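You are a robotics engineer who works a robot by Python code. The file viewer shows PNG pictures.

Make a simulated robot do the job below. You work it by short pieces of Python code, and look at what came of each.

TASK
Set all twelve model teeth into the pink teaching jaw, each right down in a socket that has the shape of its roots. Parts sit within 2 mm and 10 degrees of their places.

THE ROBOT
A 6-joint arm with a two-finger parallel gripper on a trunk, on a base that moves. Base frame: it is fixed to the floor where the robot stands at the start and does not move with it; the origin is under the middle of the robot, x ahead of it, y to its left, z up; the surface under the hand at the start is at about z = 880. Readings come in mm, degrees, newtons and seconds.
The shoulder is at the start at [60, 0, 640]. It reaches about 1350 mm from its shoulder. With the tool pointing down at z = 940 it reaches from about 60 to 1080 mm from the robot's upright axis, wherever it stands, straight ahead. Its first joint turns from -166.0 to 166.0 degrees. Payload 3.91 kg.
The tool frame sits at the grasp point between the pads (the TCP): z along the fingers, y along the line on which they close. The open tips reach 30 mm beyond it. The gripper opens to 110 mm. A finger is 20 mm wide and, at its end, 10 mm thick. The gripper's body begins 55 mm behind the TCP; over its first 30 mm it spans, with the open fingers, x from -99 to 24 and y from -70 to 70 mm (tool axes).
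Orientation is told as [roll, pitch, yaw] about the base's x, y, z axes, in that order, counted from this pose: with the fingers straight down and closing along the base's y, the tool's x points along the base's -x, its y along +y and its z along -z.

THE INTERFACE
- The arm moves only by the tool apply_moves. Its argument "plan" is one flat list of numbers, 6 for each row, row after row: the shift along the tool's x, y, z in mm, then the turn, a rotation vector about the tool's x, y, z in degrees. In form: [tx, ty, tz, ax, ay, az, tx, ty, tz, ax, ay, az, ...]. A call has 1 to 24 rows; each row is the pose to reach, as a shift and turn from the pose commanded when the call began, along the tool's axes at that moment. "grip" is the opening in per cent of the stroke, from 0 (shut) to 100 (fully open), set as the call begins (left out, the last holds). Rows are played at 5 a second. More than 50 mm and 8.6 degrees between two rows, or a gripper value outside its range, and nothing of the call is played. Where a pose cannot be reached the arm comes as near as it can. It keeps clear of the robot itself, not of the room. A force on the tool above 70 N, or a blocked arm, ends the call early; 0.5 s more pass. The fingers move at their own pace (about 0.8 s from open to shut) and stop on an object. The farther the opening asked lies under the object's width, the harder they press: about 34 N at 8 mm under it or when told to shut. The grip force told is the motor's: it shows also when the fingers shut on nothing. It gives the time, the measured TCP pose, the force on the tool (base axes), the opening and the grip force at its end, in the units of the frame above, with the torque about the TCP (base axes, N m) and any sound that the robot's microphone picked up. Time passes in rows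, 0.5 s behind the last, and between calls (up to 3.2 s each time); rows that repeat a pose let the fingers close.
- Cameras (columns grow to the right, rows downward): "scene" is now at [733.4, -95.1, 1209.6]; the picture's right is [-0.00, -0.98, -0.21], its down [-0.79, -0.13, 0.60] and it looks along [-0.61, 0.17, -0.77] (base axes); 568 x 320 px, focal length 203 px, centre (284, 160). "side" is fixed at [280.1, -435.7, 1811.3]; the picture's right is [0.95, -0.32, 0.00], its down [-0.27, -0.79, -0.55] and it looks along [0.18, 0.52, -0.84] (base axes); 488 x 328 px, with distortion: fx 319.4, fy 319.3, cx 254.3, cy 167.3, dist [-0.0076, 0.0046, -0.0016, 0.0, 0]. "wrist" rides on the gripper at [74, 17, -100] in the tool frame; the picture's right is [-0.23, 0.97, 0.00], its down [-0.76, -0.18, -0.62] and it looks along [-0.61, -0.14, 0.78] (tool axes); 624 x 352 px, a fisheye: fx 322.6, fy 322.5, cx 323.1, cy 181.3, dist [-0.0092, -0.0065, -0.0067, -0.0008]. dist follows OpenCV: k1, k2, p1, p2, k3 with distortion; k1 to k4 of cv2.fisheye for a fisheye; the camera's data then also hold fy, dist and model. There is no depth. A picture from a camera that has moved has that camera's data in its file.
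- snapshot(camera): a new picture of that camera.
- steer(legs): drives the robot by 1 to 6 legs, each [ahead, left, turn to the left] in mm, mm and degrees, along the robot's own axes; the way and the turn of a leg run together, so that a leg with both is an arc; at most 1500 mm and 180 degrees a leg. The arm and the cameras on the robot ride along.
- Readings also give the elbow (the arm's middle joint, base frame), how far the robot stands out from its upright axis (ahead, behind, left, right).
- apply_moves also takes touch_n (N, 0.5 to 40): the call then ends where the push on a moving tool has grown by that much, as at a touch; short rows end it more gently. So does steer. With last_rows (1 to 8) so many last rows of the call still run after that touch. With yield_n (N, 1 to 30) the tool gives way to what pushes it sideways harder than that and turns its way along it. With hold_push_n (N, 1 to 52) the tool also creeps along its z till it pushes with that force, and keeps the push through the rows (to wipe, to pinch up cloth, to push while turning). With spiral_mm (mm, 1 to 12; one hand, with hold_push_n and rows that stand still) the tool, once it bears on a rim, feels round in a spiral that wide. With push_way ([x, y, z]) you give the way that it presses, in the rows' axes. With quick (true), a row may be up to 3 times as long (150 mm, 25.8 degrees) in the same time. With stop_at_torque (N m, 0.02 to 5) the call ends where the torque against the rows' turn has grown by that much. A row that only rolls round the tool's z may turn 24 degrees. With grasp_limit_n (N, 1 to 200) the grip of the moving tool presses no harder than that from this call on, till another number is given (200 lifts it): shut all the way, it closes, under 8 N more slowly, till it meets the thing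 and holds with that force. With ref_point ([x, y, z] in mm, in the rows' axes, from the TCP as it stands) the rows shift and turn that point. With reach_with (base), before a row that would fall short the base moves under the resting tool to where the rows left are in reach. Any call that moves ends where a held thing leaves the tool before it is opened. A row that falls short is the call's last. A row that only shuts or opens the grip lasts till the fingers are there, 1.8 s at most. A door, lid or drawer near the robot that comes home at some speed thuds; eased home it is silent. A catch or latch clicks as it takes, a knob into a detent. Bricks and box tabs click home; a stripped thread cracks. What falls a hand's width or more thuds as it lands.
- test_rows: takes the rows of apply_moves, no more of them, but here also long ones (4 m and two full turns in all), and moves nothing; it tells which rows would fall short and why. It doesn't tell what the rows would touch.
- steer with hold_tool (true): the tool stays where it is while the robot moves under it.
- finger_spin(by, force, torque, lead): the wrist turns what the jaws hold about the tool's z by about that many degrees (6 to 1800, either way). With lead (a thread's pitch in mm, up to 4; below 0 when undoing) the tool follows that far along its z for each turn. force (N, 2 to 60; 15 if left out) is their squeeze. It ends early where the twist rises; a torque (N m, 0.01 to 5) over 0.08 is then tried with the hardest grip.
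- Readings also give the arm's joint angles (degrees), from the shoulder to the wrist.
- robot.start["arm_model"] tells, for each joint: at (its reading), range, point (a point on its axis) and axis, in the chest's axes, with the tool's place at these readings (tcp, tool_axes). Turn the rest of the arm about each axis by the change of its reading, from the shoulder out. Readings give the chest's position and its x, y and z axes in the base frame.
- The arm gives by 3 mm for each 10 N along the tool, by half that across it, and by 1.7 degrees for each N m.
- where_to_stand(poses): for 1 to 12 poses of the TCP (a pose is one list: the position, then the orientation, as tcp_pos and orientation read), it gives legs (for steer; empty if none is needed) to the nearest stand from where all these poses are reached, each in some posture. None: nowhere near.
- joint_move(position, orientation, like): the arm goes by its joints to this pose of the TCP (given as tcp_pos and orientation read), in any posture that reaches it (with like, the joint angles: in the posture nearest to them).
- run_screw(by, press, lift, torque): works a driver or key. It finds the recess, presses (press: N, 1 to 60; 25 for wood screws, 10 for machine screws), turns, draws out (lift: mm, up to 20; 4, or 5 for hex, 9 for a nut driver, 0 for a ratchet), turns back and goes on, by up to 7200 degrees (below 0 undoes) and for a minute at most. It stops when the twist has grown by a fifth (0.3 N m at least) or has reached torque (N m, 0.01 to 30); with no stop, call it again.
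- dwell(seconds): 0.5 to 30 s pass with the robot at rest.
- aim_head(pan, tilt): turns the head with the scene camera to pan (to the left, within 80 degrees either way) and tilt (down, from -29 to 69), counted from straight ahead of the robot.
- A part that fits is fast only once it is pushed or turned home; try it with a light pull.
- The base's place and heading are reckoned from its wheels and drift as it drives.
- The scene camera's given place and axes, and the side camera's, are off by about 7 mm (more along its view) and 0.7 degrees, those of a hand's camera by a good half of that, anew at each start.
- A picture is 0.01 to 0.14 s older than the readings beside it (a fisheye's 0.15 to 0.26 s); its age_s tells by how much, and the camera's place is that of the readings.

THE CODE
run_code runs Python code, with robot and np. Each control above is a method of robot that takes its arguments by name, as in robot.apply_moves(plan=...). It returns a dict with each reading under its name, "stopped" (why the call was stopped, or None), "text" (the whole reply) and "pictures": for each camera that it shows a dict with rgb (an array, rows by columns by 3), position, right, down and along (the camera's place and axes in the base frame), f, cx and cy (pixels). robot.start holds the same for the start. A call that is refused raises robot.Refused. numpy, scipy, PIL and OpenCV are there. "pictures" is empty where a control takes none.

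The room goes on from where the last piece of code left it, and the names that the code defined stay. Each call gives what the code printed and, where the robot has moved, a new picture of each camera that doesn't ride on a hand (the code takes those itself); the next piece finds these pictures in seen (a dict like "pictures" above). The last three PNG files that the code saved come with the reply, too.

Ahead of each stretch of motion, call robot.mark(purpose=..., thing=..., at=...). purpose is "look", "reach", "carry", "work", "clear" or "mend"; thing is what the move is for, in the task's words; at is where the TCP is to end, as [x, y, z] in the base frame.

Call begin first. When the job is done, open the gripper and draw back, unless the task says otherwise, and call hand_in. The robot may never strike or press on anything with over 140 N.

Request:
begin()

```text
The code runs in /workdir/runs/start0.
clock: 0.0
tcp_pos: [689.4, -115.2, 1171.0]
orientation: [0.0, 0.0, 0.1]
contact_force: [0.2, -0.4, 0.7]
torque: [-0.01, -0.02, -0.03]
opening: 110.0
grip_force: 0.0
joint angles: [10.4, 5.9, 0.0, 72.7, 0.0, 101.3, -10.4]
elbow: [163.3, -16.7, 1229.0]
robot x, y, heading: [-4.1, -3.0, -0.0]
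stands out: [794.0, 305.0, 305.0, 305.0]
chest position: [62.9, 0.0, 639.0]
chest axes: [[1.0, 0.0, -0.0034], [0.0, 1.0, 0.0005], [0.0034, -0.0005, 1.0]]
head pan, tilt: [12.2, 37.7]
at 0 s; pictures: scene, side
```

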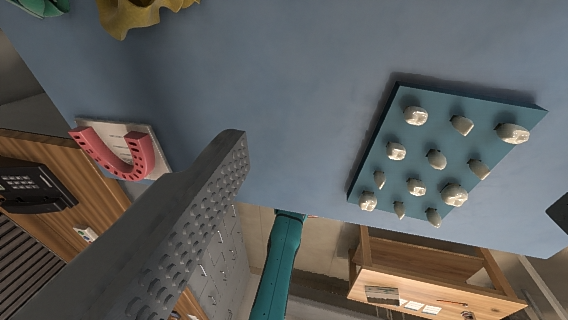

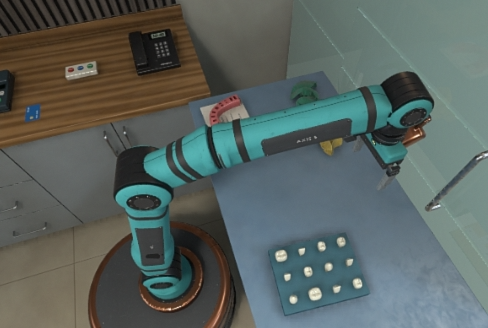

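```python
import json, cv2
from PIL import Image
print({k:(v if k not in('pictures','text') else None) for k,v in robot.start.items()})
def show(rgb,name,scale=3,crop=None):
    im=rgb
    if crop is not None:
        x0,y0,x1,y1=crop; im=im[y0:y1,x0:x1]
    im=cv2.resize(im,None,fx=scale,fy=scale,interpolation=cv2.INTER_CUBIC)
    Image.fromarray(im).save(name)
P={}
for c in ['scene','side','wrist']:
    r=robot.snapshot(camera=c)
    p=r['pictures'][c]; P[c]=p
    print(c,{k:v for k,v in p.items() if k!='rgb'})
    show(p['rgb'],c+'.png',3)
print(r['text'])
```

```text
{'stopped': None, 'text': None, 'clock': 0.0, 'tcp_pos': [689.4, -115.2, 1171.0], 'orientation': [0.0, 0.0, 0.1], 'contact_force': [0.2, -0.4, 0.7], 'torque': [-0.01, -0.02, -0.03], 'opening': 110.0, 'grip_force': 0.0, 'joint angles': [10.4, 5.9, 0.0, 72.7, 0.0, 101.3, -10.4], 'elbow': [163.3, -16.7, 1229.0], 'robot x, y, heading': [-4.1, -3.0, -0.0], 'stands out': [794.0, 305.0, 305.0, 305.0], 'chest position': [62.9, 0.0, 639.0], 'chest axes': [[1.0, 0.0, -0.0034], [0.0, 1.0, 0.0005], [0.0034, -0.0005, 1.0]], 'head pan, tilt': [12.2, 37.7], 'pictures': None, 'arm_model': {'at': [10.37, 5.93, 0.0, 72.67, 0.02, 101.27, -10.36], 'range': [[-164.0, 164.0], [-84.0, 118.0], [0.0, 0.0], [2.0, 147.0], [-164.0, 164.0], [-115.0, 115.0], [-172.0, 172.0]], 'point': [[-1.7, 0.2, -149.3], [-2.2, 0.3, 0.7], [15.3, -2.9, 177.7], [101.3, -18.7, 585.9], [260.9, -48.0, 666.4], [619.4, -113.6, 741.3], [619.8, -113.6, 671.3]], 'axis': [[0.0034, -0.0005, -1.0], [0.18, 0.9837, 0.0002], [0.0, 0.0, 0.0], [0.18, 0.9837, 0.0002], [0.9636, -0.1763, 0.2011], [0.1799, 0.9837, 0.0005], [0.0058, -0.0005, -1.0]], 'slides': [False, False, False, False, False, False, False], 'tcp': [620.6, -113.7, 536.3], 'tool_axes': [[-1.0, 0.0, -0.0058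], [0.0, 1.0, -0.0005], [0.0058, -0.0005, -1.0]]}}
scene {'position': array([ 733.4,  -95.1, 1209.6]), 'right': array([-3.000e-04, -9.773e-01, -2.121e-01]), 'down': array([-0.7903, -0.1297,  0.5988]), 'along': array([-0.6127,  0.1678, -0.7723]), 'f': 202.8, 'cx': 284.0, 'cy': 160.0, 'age_s': 0.031}
side {'position': array([ 280.1, -435.7, 1811.3]), 'right': array([ 0.9462, -0.3237,  0.    ]), 'down': array([-0.2714, -0.7933, -0.545 ]), 'along': array([ 0.1764,  0.5157, -0.8384]), 'f': 319.4, 'cx': 254.3, 'cy': 167.3, 'fy': 319.3, 'dist': array([-0.0076,  0.0046, -0.0016,  0.    ,  0.    ]), 'model': 'radial', 'age_s': 0.03}
wrist {'position': array([ 614.9,  -98.7, 1269.5]), 'right': array([ 2.276e-01,  9.737e-01, -7.000e-04]), 'down': array([ 0.7622, -0.1777,  0.6225]), 'along': array([ 0.606 , -0.1421, -0.7826]), 'f': 322.6, 'cx': 323.1, 'cy': 181.3, 'fy': 322.5, 'dist': array([-0.0092, -0.0065, -0.0067, -0.0008]), 'model': 'fisheye', 'age_s': 0.187}
taken
at 0 s; pictures: scene.png, side.png, wrist.png
```

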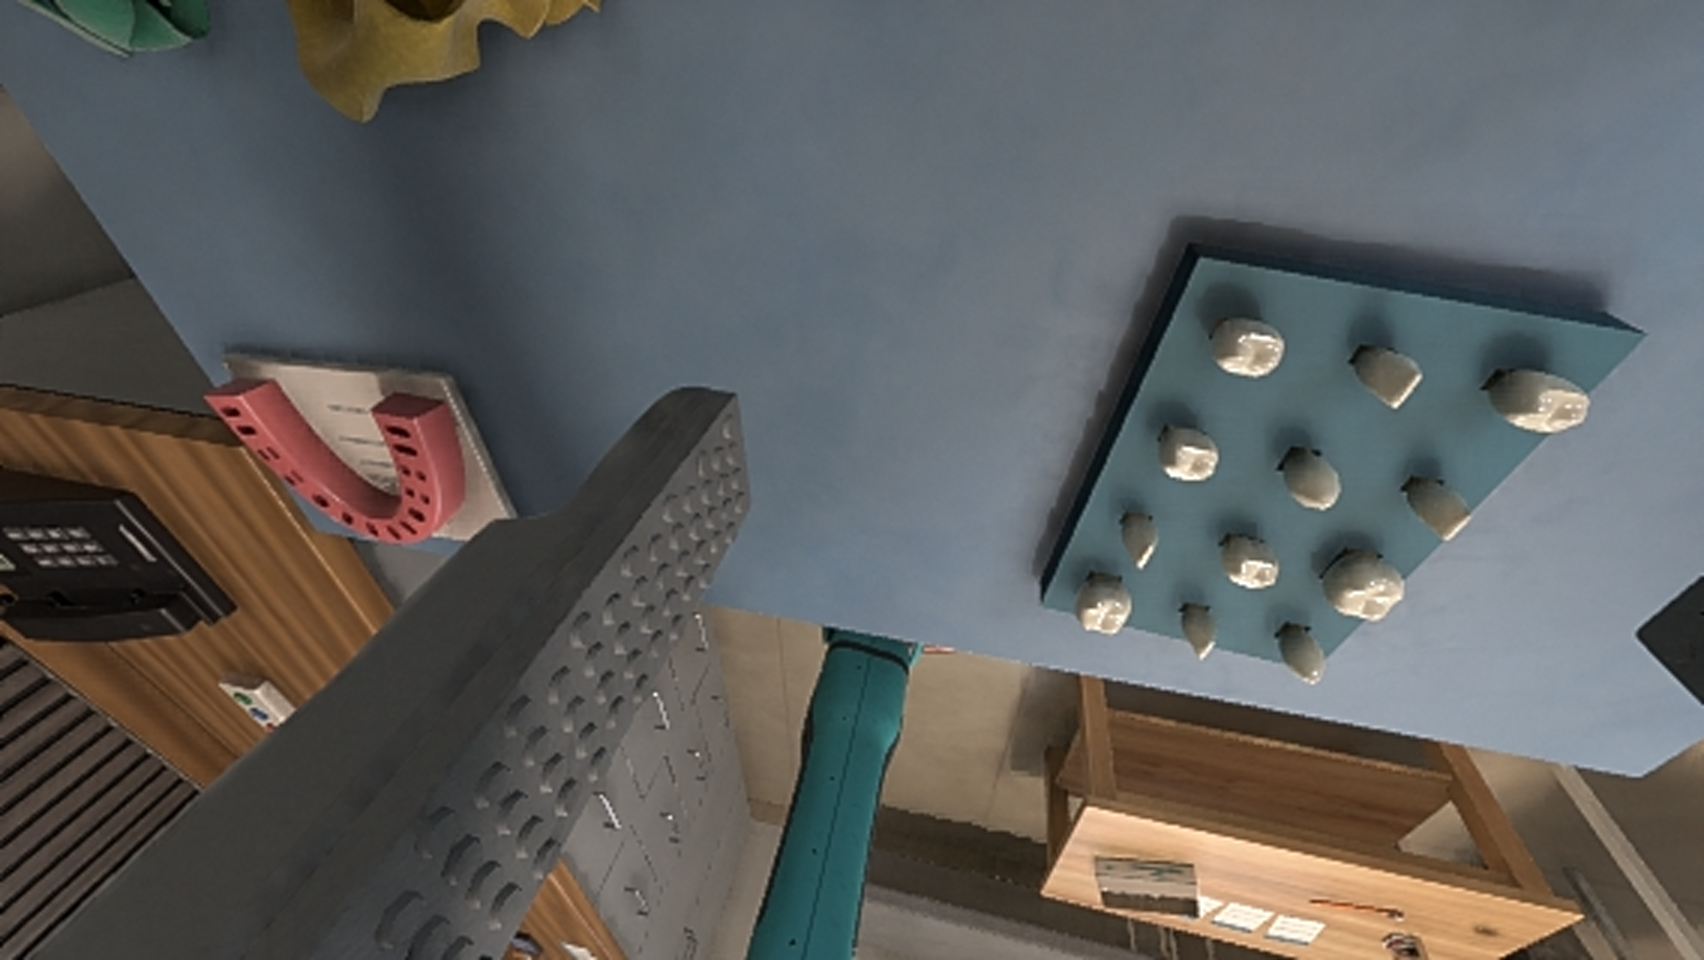

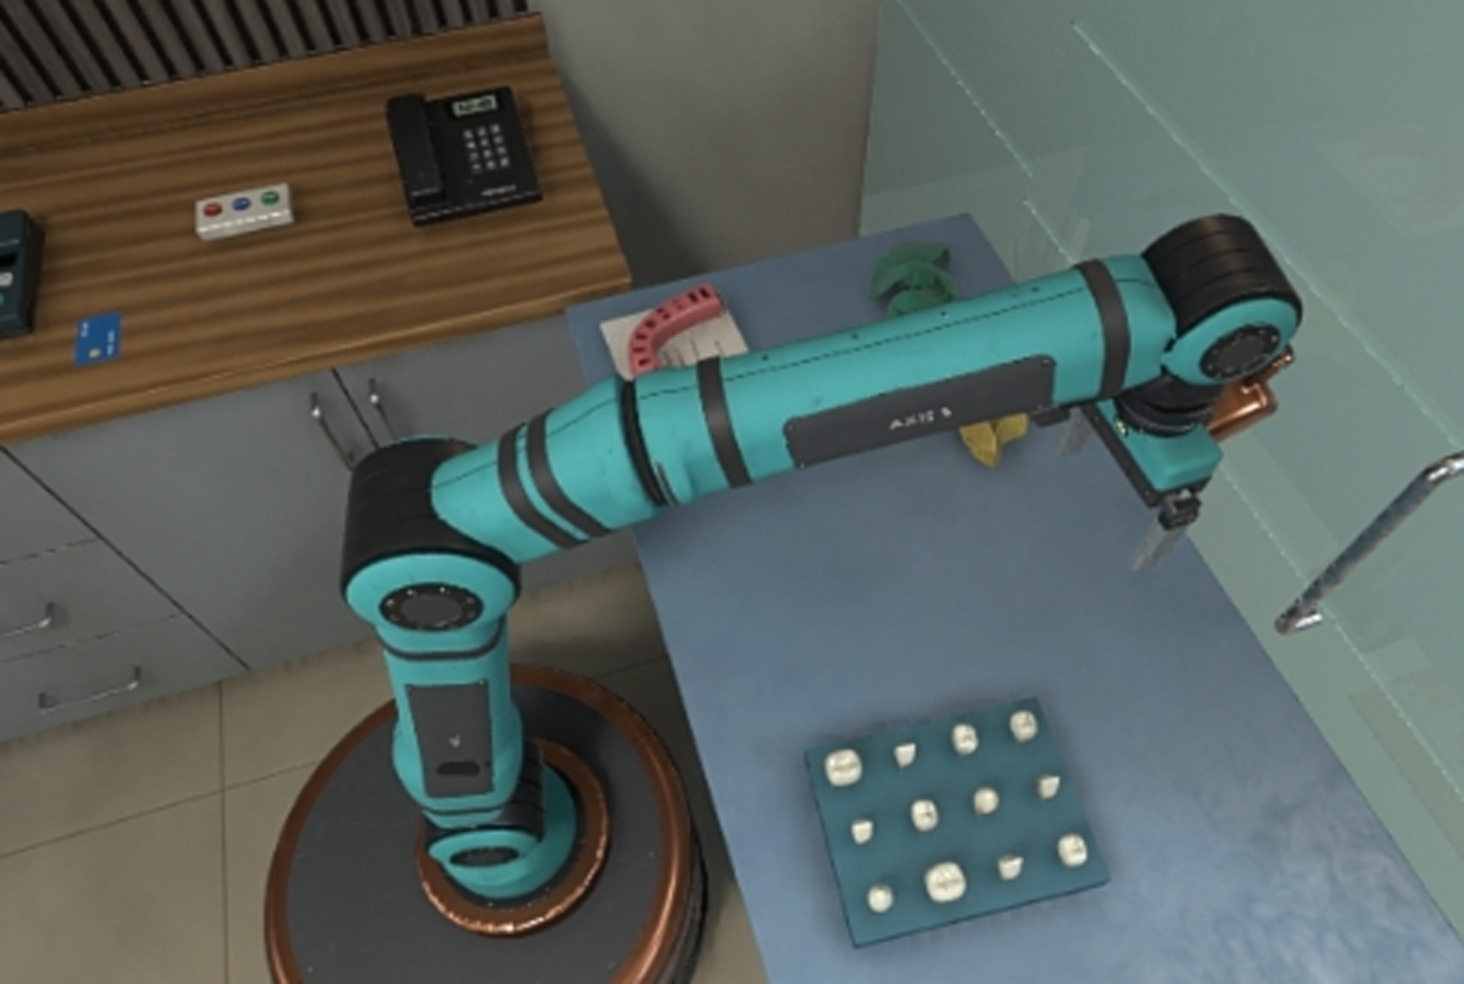

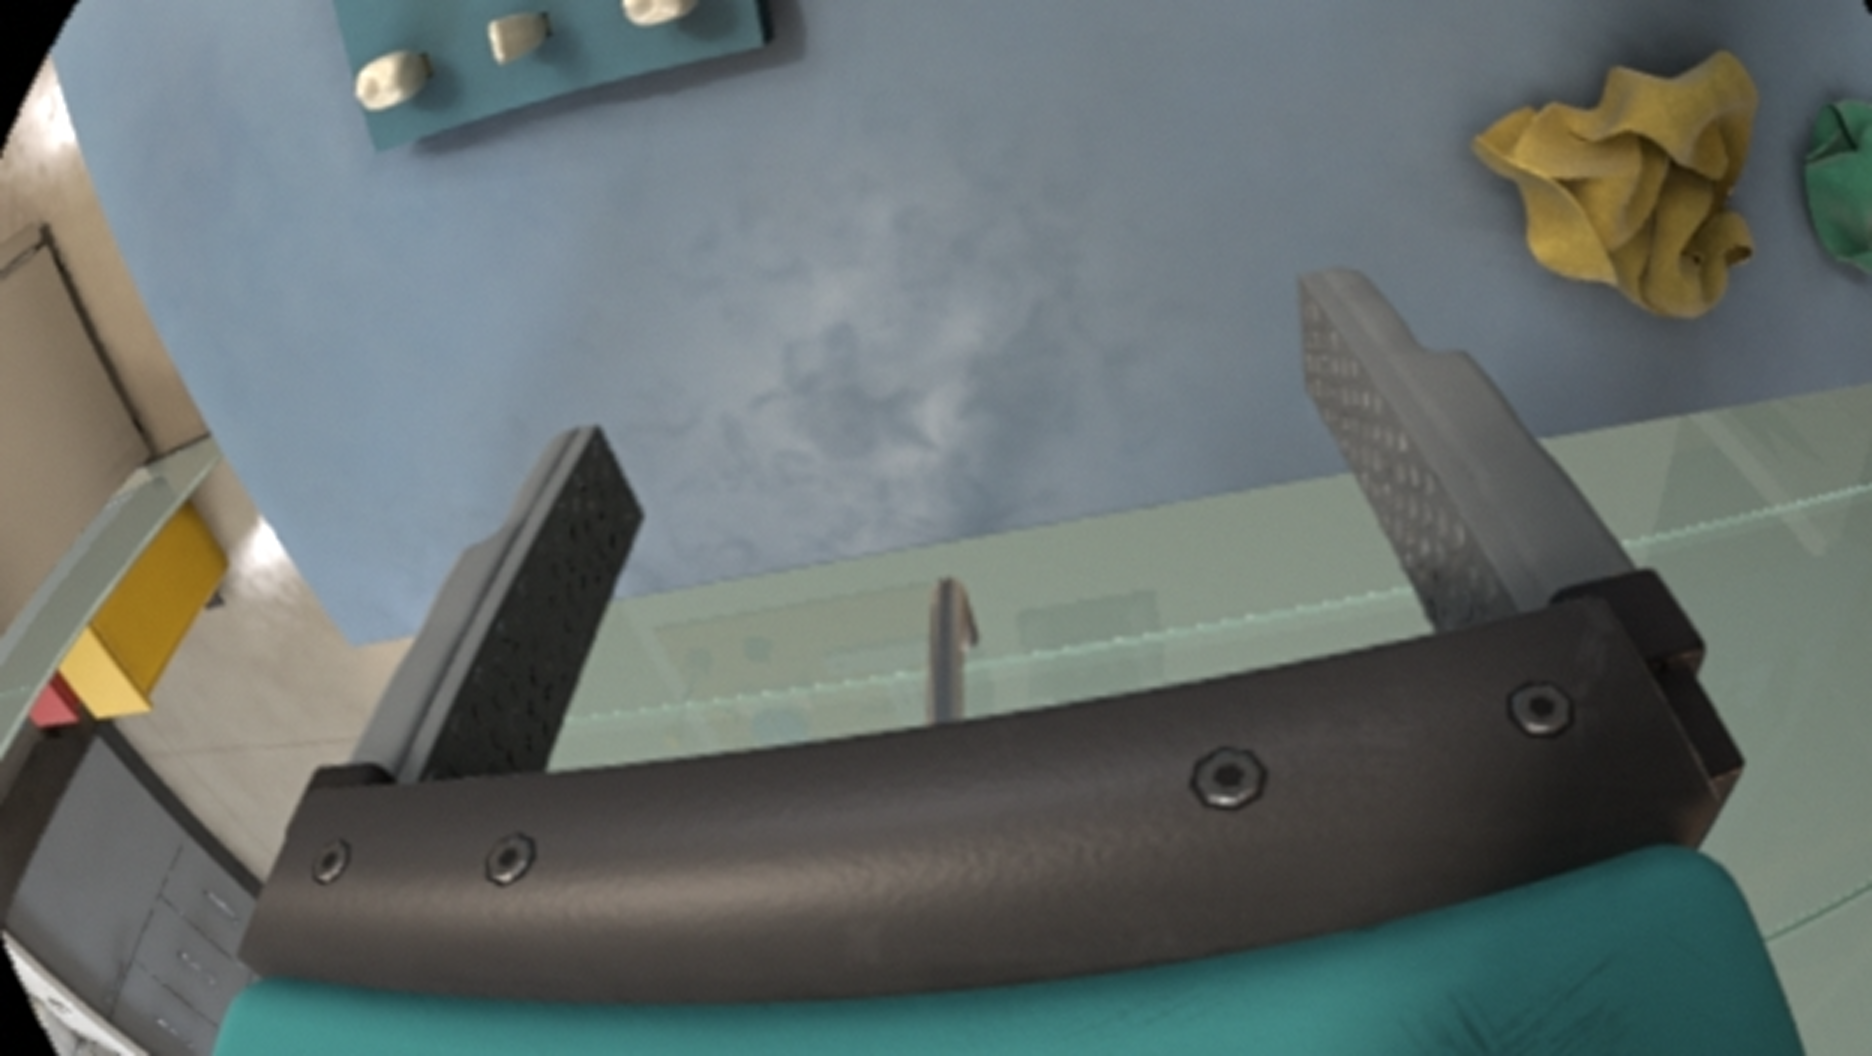

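```python
from scipy.spatial.transform import Rotation as Rot
from scipy.optimize import least_squares
def camR(p):
    R=np.array([p['right'],p['down'],p['along']]).T
    u,s,vt=np.linalg.svd(R); return u@vt
def Kmat(p): return np.array([[p['f'],0,p['cx']],[0,p.get('fy',p['f']),p['cy']],[0,0,1.]])
def rays(p,uv):
    uv=np.array(uv,float).reshape(-1,1,2)
    m=p.get('model')
    if m=='fisheye': n=cv2.fisheye.undistortPoints(uv,Kmat(p),np.array(p['dist'],float))
    elif m=='radial': n=cv2.undistortPoints(uv,Kmat(p),np.array(p['dist'],float))
    else: n=cv2.undistortPoints(uv,Kmat(p),None)
    n=n.reshape(-1,2); d=np.c_[n,np.ones(len(n))]@camR(p).T
    return d/np.linalg.norm(d,axis=1,keepdims=True)
def onz(p,uv,z):
    d=rays(p,uv); o=np.array(p['position']); t=(z-o[2])/d[:,2]
    return o+d*t[:,None]
def proj(p,X):
    X=np.array(X,float).reshape(-1,3); c=(X-p['position'])@camR(p)
    m=p.get('model'); fx=p['f']; fy=p.get('fy',fx)
    if m=='fisheye':
        r=np.hypot(c[:,0],c[:,1])+1e-12; th=np.arctan2(r,c[:,2]); k=p['dist']
        td=th*(1+k[0]*th**2+k[1]*th**4+k[2]*th**6+k[3]*th**8)
        x=c[:,0]/r*td; y=c[:,1]/r*td
    else:
        x=c[:,0]/c[:,2]; y=c[:,1]/c[:,2]
        if m=='radial':
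            k1,k2,p1,p2,k3=p['dist']; r2=x*x+y*y; g=1+k1*r2+k2*r2**2+k3*r2**3
            x,y=x*g+2*p1*x*y+p2*(r2+2*x*x), y*g+p1*(r2+2*y*y)+2*p2*x*y
    return np.c_[fx*x+p['cx'],fy*y+p['cy']]
def tri(obs):
    A=np.zeros((3,3));b=np.zeros(3)
    for p,uv in obs:
        d=rays(p,[uv])[0]; M=np.eye(3)-np.outer(d,d); A+=M; b+=M@p['position']
    X=np.linalg.solve(A,b)
    return X,[np.round(proj(p,X)[0]-uv,1) for p,uv in obs]
np.set_printoptions(precision=2,suppress=True,linewidth=160)
f3=lambda u,v:((u+.5)/3-.5,(v+.5)/3-.5)
for n,a,b in [('tray c1',(1198,257),(1037,698)),('c2',(1645,334),(1109,879)),('c3',(1043,601),(805,751)),('t molar',(1103,608),(843,765)),('t',(1252,350),(1024,723)),('t',(1560,408),(1073,849)),('jaw end',(207,396),(712,284)),('plate',(222,355),(724,301))]:
    print(n,tri([(P['scene'],f3(*a)),(P['side'],f3(*b))]))
print(tri([(P['scene'],f3(1198,257)),(P['wrist'],f3(764,42))]))
print(tri([(P['scene'],f3(1645,334)),(P['wrist'],f3(376,151))]))
show(P['scene']['rgb'],'a.png',8,(335,70,560,240))
show(P['scene']['rgb'],'b.png',12,(60,105,180,195))
show(P['side']['rgb'],'c.png',10,(260,225,380,320))
```

```text
tray c1 (array([ 648.79, -186.96,  912.77]), [array([ 1.6, -0.9]), array([-0.6, -0.3])])
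c2 (array([ 629.5 , -361.87,  913.94]), [array([ 1.3, -0.5]), array([-0.4, -0.1])])
c3 (array([ 414.7 , -163.17,  910.62]), [array([ 0.2, -0.1]), array([-0.1, -0.1])])
t molar (array([ 440.25, -193.85,  932.54]), [array([ 0.2, -0.1]), array([-0.1, -0.1])])
t (array([ 617.01, -212.79,  935.43]), [array([ 0.4, -0.2]), array([-0.2, -0.1])])
t (array([ 604.09, -332.  ,  937.96]), [array([-0.4,  0.1]), array([0.1, 0. ])])
jaw end (array([511.2 , 446.06, 930.36]), [array([0.2, 0. ]), array([ 0. , -0.1])])
plate (array([528.18, 447.1 , 900.67]), [array([3.5, 0.5]), array([ 0.4, -1.4])])
(array([ 647.78, -184.03,  913.88]), [array([-0.9,  0. ]), array([-0.8,  0.4])])
(array([ 629.84, -356.03,  917.45]), [array([-1.9,  0. ]), array([-0.8,  0.8])])
at 0 s; pictures: a.png, b.png, c.png
```

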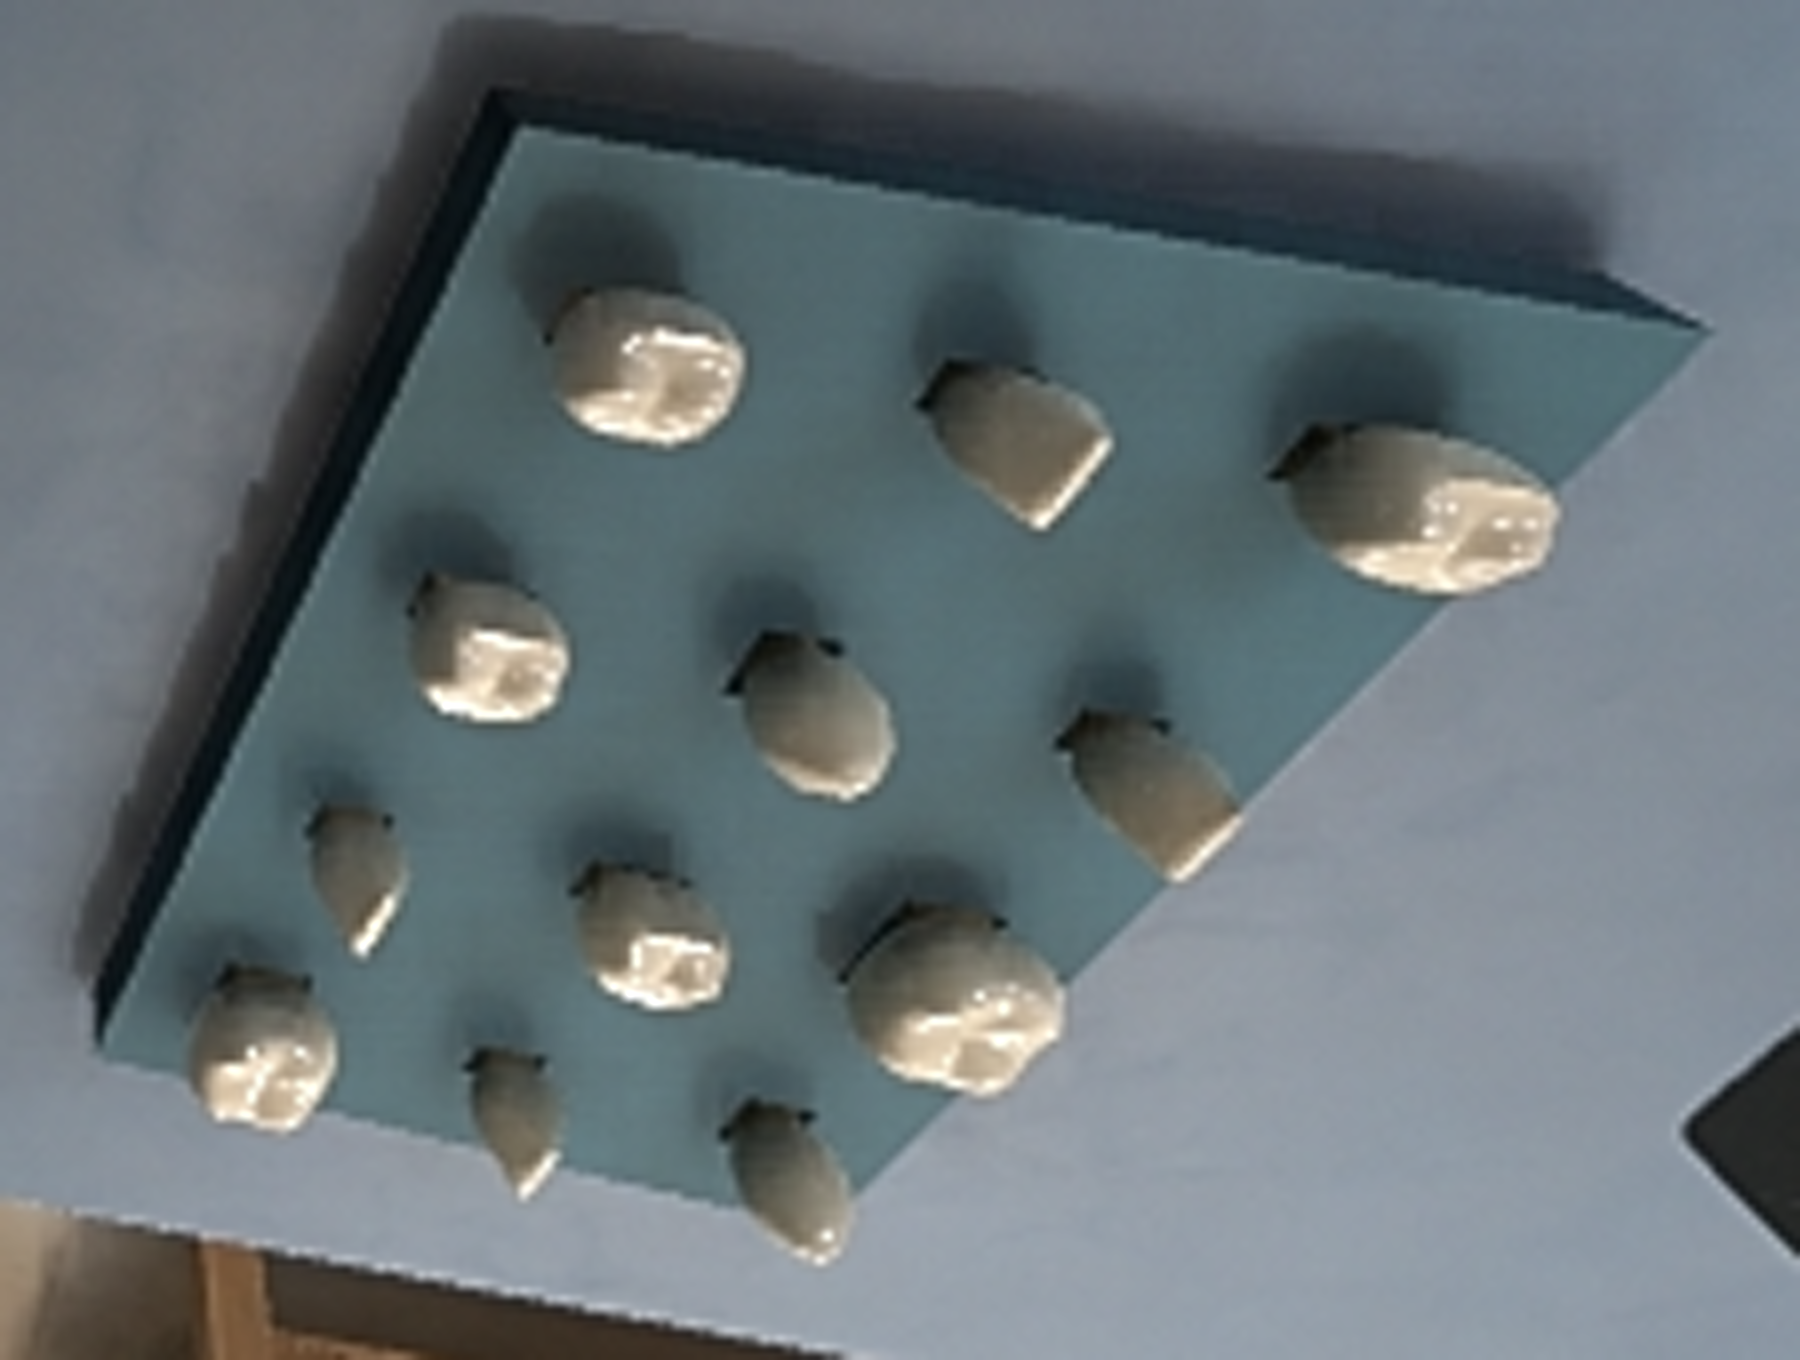

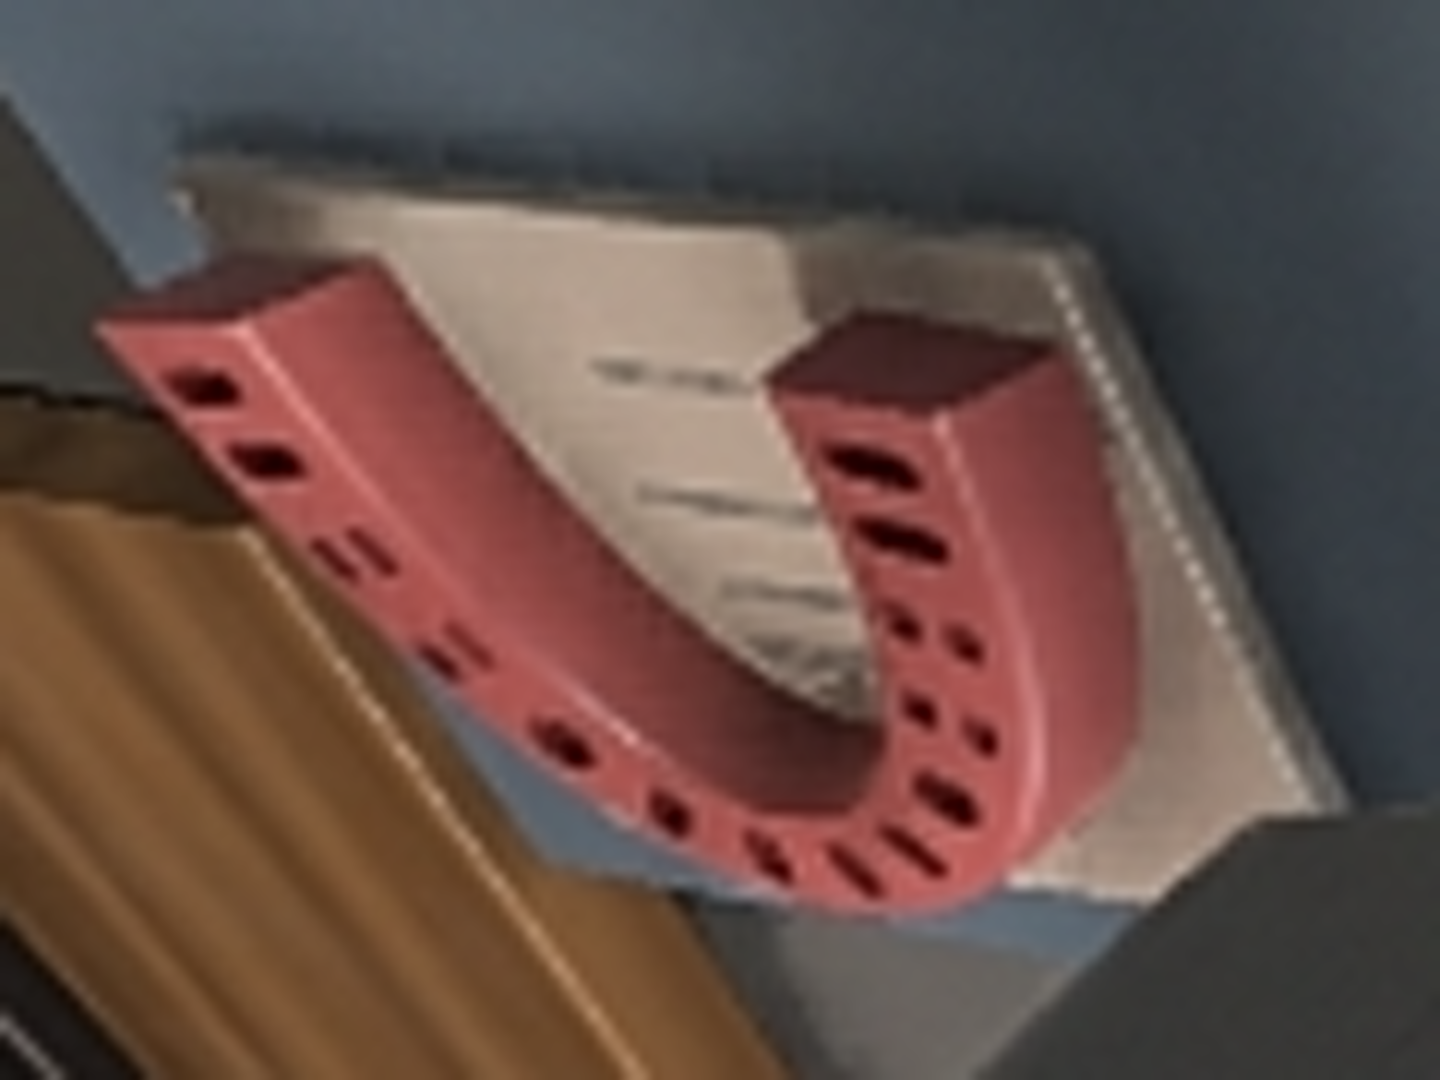

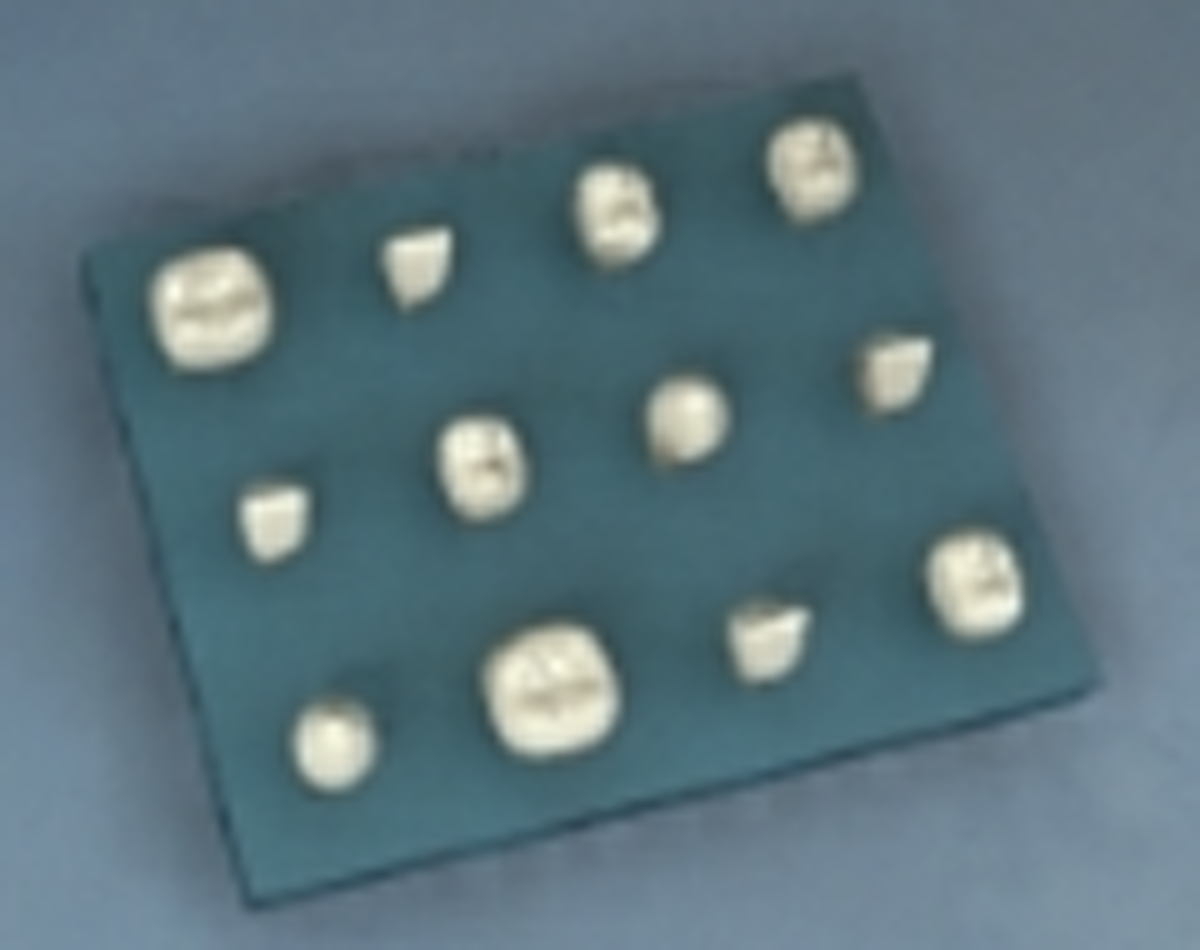

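```python
print('counter corner',tri([(P['scene'],f3(232,420)),(P['side'],f3(630,268))]))
print('green button',tri([(P['scene'],f3(243,697)),(P['side'],f3(270,198))]))
print('phone disp',tri([(P['scene'],f3(138,541)),(P['side'],f3(474,104))]))
print('handle',tri([(P['wrist'],f3(945,582)),(P['side'],f3(1285,625))]))
print('cloth',tri([(P['wrist'],f3(1475,145)),(P['side'],f3(992,463)),(P['scene'],f3(365,120))]))
fb=lambda u,v:((u+.5)/12-.5+60,(v+.5)/12-.5+105)
S0=[(202,386),(268,462),(352,553),(455,655),(562,742),(670,810),(770,858),(856,870),(913,851),(947,800),(950,724),(932,635),(902,540),(870,465)]
print(onz(P['scene'],[fb(*s) for s in S0],930))
fc=lambda u,v:((u+.5)/10-.5+260,(v+.5)/10-.5+225)
T0=[(212,305),(418,262),(617,208),(812,165),(274,518),(483,465),(688,415),(897,370),(335,742),(553,690),(768,638),(975,582)]
print(onz(P['side'],[fc(*s) for s in T0],930))
fa=lambda u,v:((u+.5)/8-.5+335,(v+.5)/8-.5+70)
for a,c in [((1112,440),(932,340)),((1042,528),(875,350)),((1240,818),(810,608)),((1180,880),(745,622)),((393,897),(450,230)),((360,953),(393,240))]:
    print(tri([(P['scene'],fa(*a)),(P['side'],fc(*c))]))
show(P['wrist']['rgb'],'a.png',10,(105,0,275,60))
show(P['side']['rgb'],'c.png',14,(185,80,265,135))
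```

```text
counter corner (array([428.45, 582.87, 857.7 ]), [array([-1.3, -0.1]), array([-0.1,  0.6])])
green button (array([-23.37, 833.4 , 913.36]), [array([ 1.5, -0.2]), array([ 0.2, -1. ])])
phone disp (array([263.05, 858.19, 917.88]), [array([-23.5,   2.1]), array([-1.6, 12. ])])
handle (array([ 955.77, -190.92,  867.69]), [array([1.2, 3.4]), array([-1.5,  1.2])])
cloth (array([ 692.99,   26.71, 1050.3 ]), [array([16.4,  2.5]), array([ 5. , -8.3]), array([59.9, 24.8])])
[[499.65 435.11 930.  ]
 [483.4  432.37 930.  ]
 [463.21 427.61 930.  ]
 [439.71 419.57 930.  ]
 [419.54 407.08 930.  ]
 [404.42 390.19 930.  ]
 [394.76 371.46 930.  ]
 [395.56 350.18 930.  ]
 [404.27 331.97 930.  ]
 [420.86 315.47 930.  ]
 [442.03 303.94 930.  ]
 [464.39 296.33 930.  ]
 [486.35 291.16 930.  ]
 [502.47 289.14 930.  ]]
[[ 440.71 -194.63  930.  ]
 [ 500.09 -202.    930.  ]
 [ 559.87 -205.94  930.  ]
 [ 618.21 -212.56  930.  ]
 [ 435.19 -254.38  930.  ]
 [ 494.3  -259.73  930.  ]
 [ 553.07 -265.59  930.  ]
 [ 613.23 -273.19  930.  ]
 [ 428.76 -312.52  930.  ]
 [ 487.81 -319.17  930.  ]
 [ 547.12 -325.71  930.  ]
 [ 605.93 -330.78  930.  ]]
(array([ 618.54, -271.67,  948.15]), [array([ 1. , -0.4]), array([-0.4, -0.1])])
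(array([ 602.85, -269.39,  948.34]), [array([ 0.5, -0.2]), array([-0.2, -0.1])])
(array([ 553.95, -323.75,  948.85]), [array([ 1.6, -0.4]), array([-0.6, -0.3])])
(array([ 537.74, -322.25,  947.8 ]), [array([ 0.2, -0. ]), array([-0.1, -0. ])])
(array([ 507.88, -200.83,  946.74]), [array([ 0.1, -0. ]), array([-0., -0.])])
(array([ 491.81, -198.67,  947.12]), [array([-0.1,  0. ]), array([0., 0.])])
at 0 s; pictures: a.png, c.png
```

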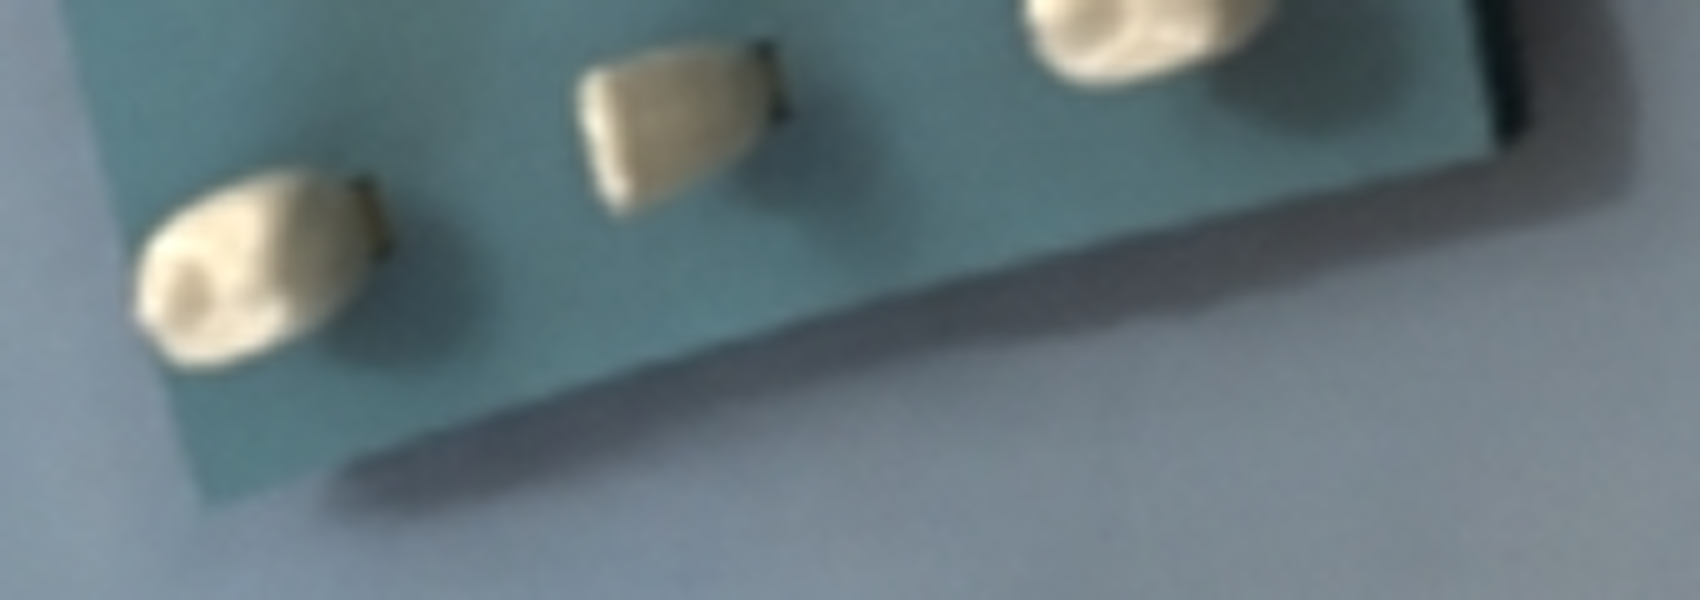

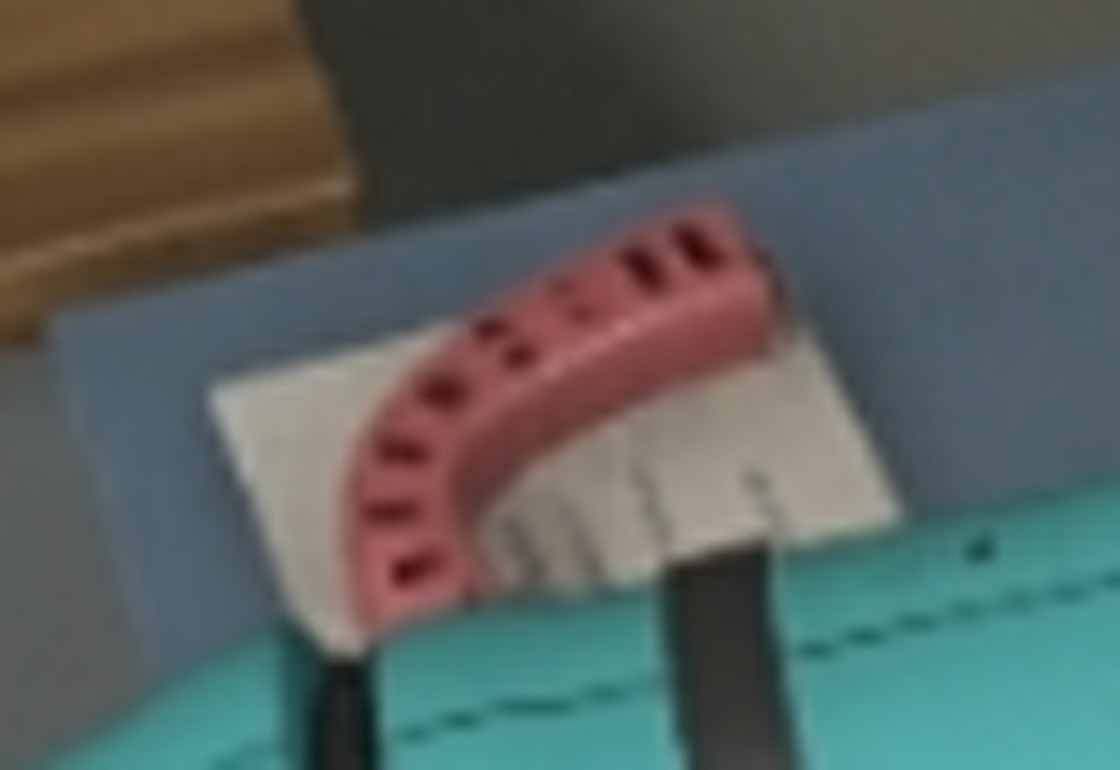

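```python
R0=np.diag([-1.,1,-1])
def Rof(o): return Rot.from_euler('xyz',o,degrees=True).as_matrix()@R0
def oof(R): return Rot.from_matrix(R@R0.T).as_euler('xyz',degrees=True)
CMD={'p':np.array(robot.start['tcp_pos'],float),'R':Rof([0,0,0.05])}
LAST={'r':robot.start}
def rows_of(poses):
    out=[]
    for p,R in poses:
        out+=list(CMD['R'].T@(np.array(p)-CMD['p']))+list(Rot.from_matrix(CMD['R'].T@R).as_rotvec(degrees=True))
    return [float(x) for x in out]
def brief(r):
    print('t',r['clock'],'tcp',r['tcp_pos'],r['orientation'],'F',r['contact_force'],'T',r['torque'],'open',r['opening'],r['grip_force'],'stop',r['stopped'],{k:v for k,v in r.items() if 'sound' in k or 'mean' in k or 'hear' in k})
def play(poses,**kw):
    r=robot.apply_moves(plan=rows_of(poses),**kw)
    LAST['r']=r
    if r['stopped'] is None and not any(k in kw for k in('hold_push_n','yield_n')):
        CMD['p']=np.array(poses[-1][0],float); CMD['R']=poses[-1][1]
    else:
        CMD['p']=np.array(r['tcp_pos'],float); CMD['R']=Rof(r['orientation']); print('CMD reset from reading'); print(r['text'])
    brief(r); return r
def line(p1,o1,step=45,astep=8,nmin=1):
    p0,Ra=CMD['p'],CMD['R']; p1=np.array(p1,float); Rb=Rof(o1)
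    rv=Rot.from_matrix(Ra.T@Rb).as_rotvec()
    n=int(max(nmin,np.ceil(1.5*np.linalg.norm(p1-p0)/step),np.ceil(1.5*np.degrees(np.linalg.norm(rv))/astep)))
    out=[]
    for i in range(1,n+1):
        t=i/n; s=3*t*t-2*t**3
        out.append((p0+(p1-p0)*s,Ra@Rot.from_rotvec(rv*s).as_matrix()))
    return out
V=[{'scene':P['scene'],'wrist':P['wrist'],'side':P['side'],'tcp':np.array(robot.start['tcp_pos']),'ori':np.array(robot.start['orientation']),'cmd':(CMD['p'].copy(),CMD['R'].copy()),'open':110.,'q':robot.start['joint angles'],'tag':'start'}]
def look(tag='',save=True):
    r=LAST['r']; v={'tcp':np.array(r['tcp_pos']),'ori':np.array(r['orientation']),'cmd':(CMD['p'].copy(),CMD['R'].copy()),'open':r['opening'],'q':r['joint angles'],'tag':tag}
    for c in['scene','wrist','side']:
        v[c]=robot.snapshot(camera=c)['pictures'][c]
    V.append(v)
    if save:
        show(v['scene']['rgb'],'s.png',3); show(v['wrist']['rgb'],'w.png',3)
    print('view',len(V)-1,tag); return v
def intool(v,c):
    R=Rof(v['ori']); return R.T@(v[c]['position']-v['tcp']), Rot.from_matrix(R.T@camR(v[c])).as_rotvec(degrees=True)
robot.mark(purpose='reach',thing='model tooth (incisor)',at=[500,-201,955])
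r=play(line([505,-198,1060],[0,0,-5.8]),grip=36)
print(r['text']); print(r['pictures'].keys())
v=look('above inc1')
for w in V:
    for c in['scene','wrist']: print(c,intool(w,c))
```

```text
t 2.9 tcp [504.7, -196.8, 1059.9] [-0.1, 0.1, -5.8] F [0.4, 1.1, -0.7] T [0.0, -0.02, -0.03] open 39.1 0.0 stop None {}
clock: 2.9
tcp_pos: [504.7, -196.8, 1059.9]
orientation: [-0.1, 0.1, -5.8]
contact_force: [0.4, 1.1, -0.7]
torque: [0.0, -0.02, -0.03]
opening: 39.1
grip_force: 0.0
joint angles: [23.9, -10.8, 0.0, 101.8, -0.1, 88.9, -18.0]
elbow: [0.1, 26.2, 1230.9]
joints allow a turn about the tool's z of: [190.0, -150.0]
robot x, y, heading: [-4.1, -3.0, -0.0]
stands out: [611.0, 305.0, 305.0, 305.0]
chest position: [61.4, 0.6, 639.5]
chest axes: [[1.0, 0.0, -0.002], [0.0, 1.0, 0.0004], [0.002, -0.0004, 1.0]]
head pan, tilt: [12.2, 37.7]
dict_keys([])
view 1 above inc1
scene (array([-44.04,  20.02, -38.6 ]), array([-39.08,  20.38, -89.98]))
wrist (array([ 74.47,  16.63, -98.5 ]), array([-27.31, -34.55,  98.87]))
scene (array([-43.61,  20.15, -39.51]), array([-39.  ,  20.37, -90.06]))
wrist (array([  74.99,   16.95, -101.1 ]), array([-27.42, -34.54,  98.79]))
at 3 s; pictures: scene, side, s.png, w.png
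```

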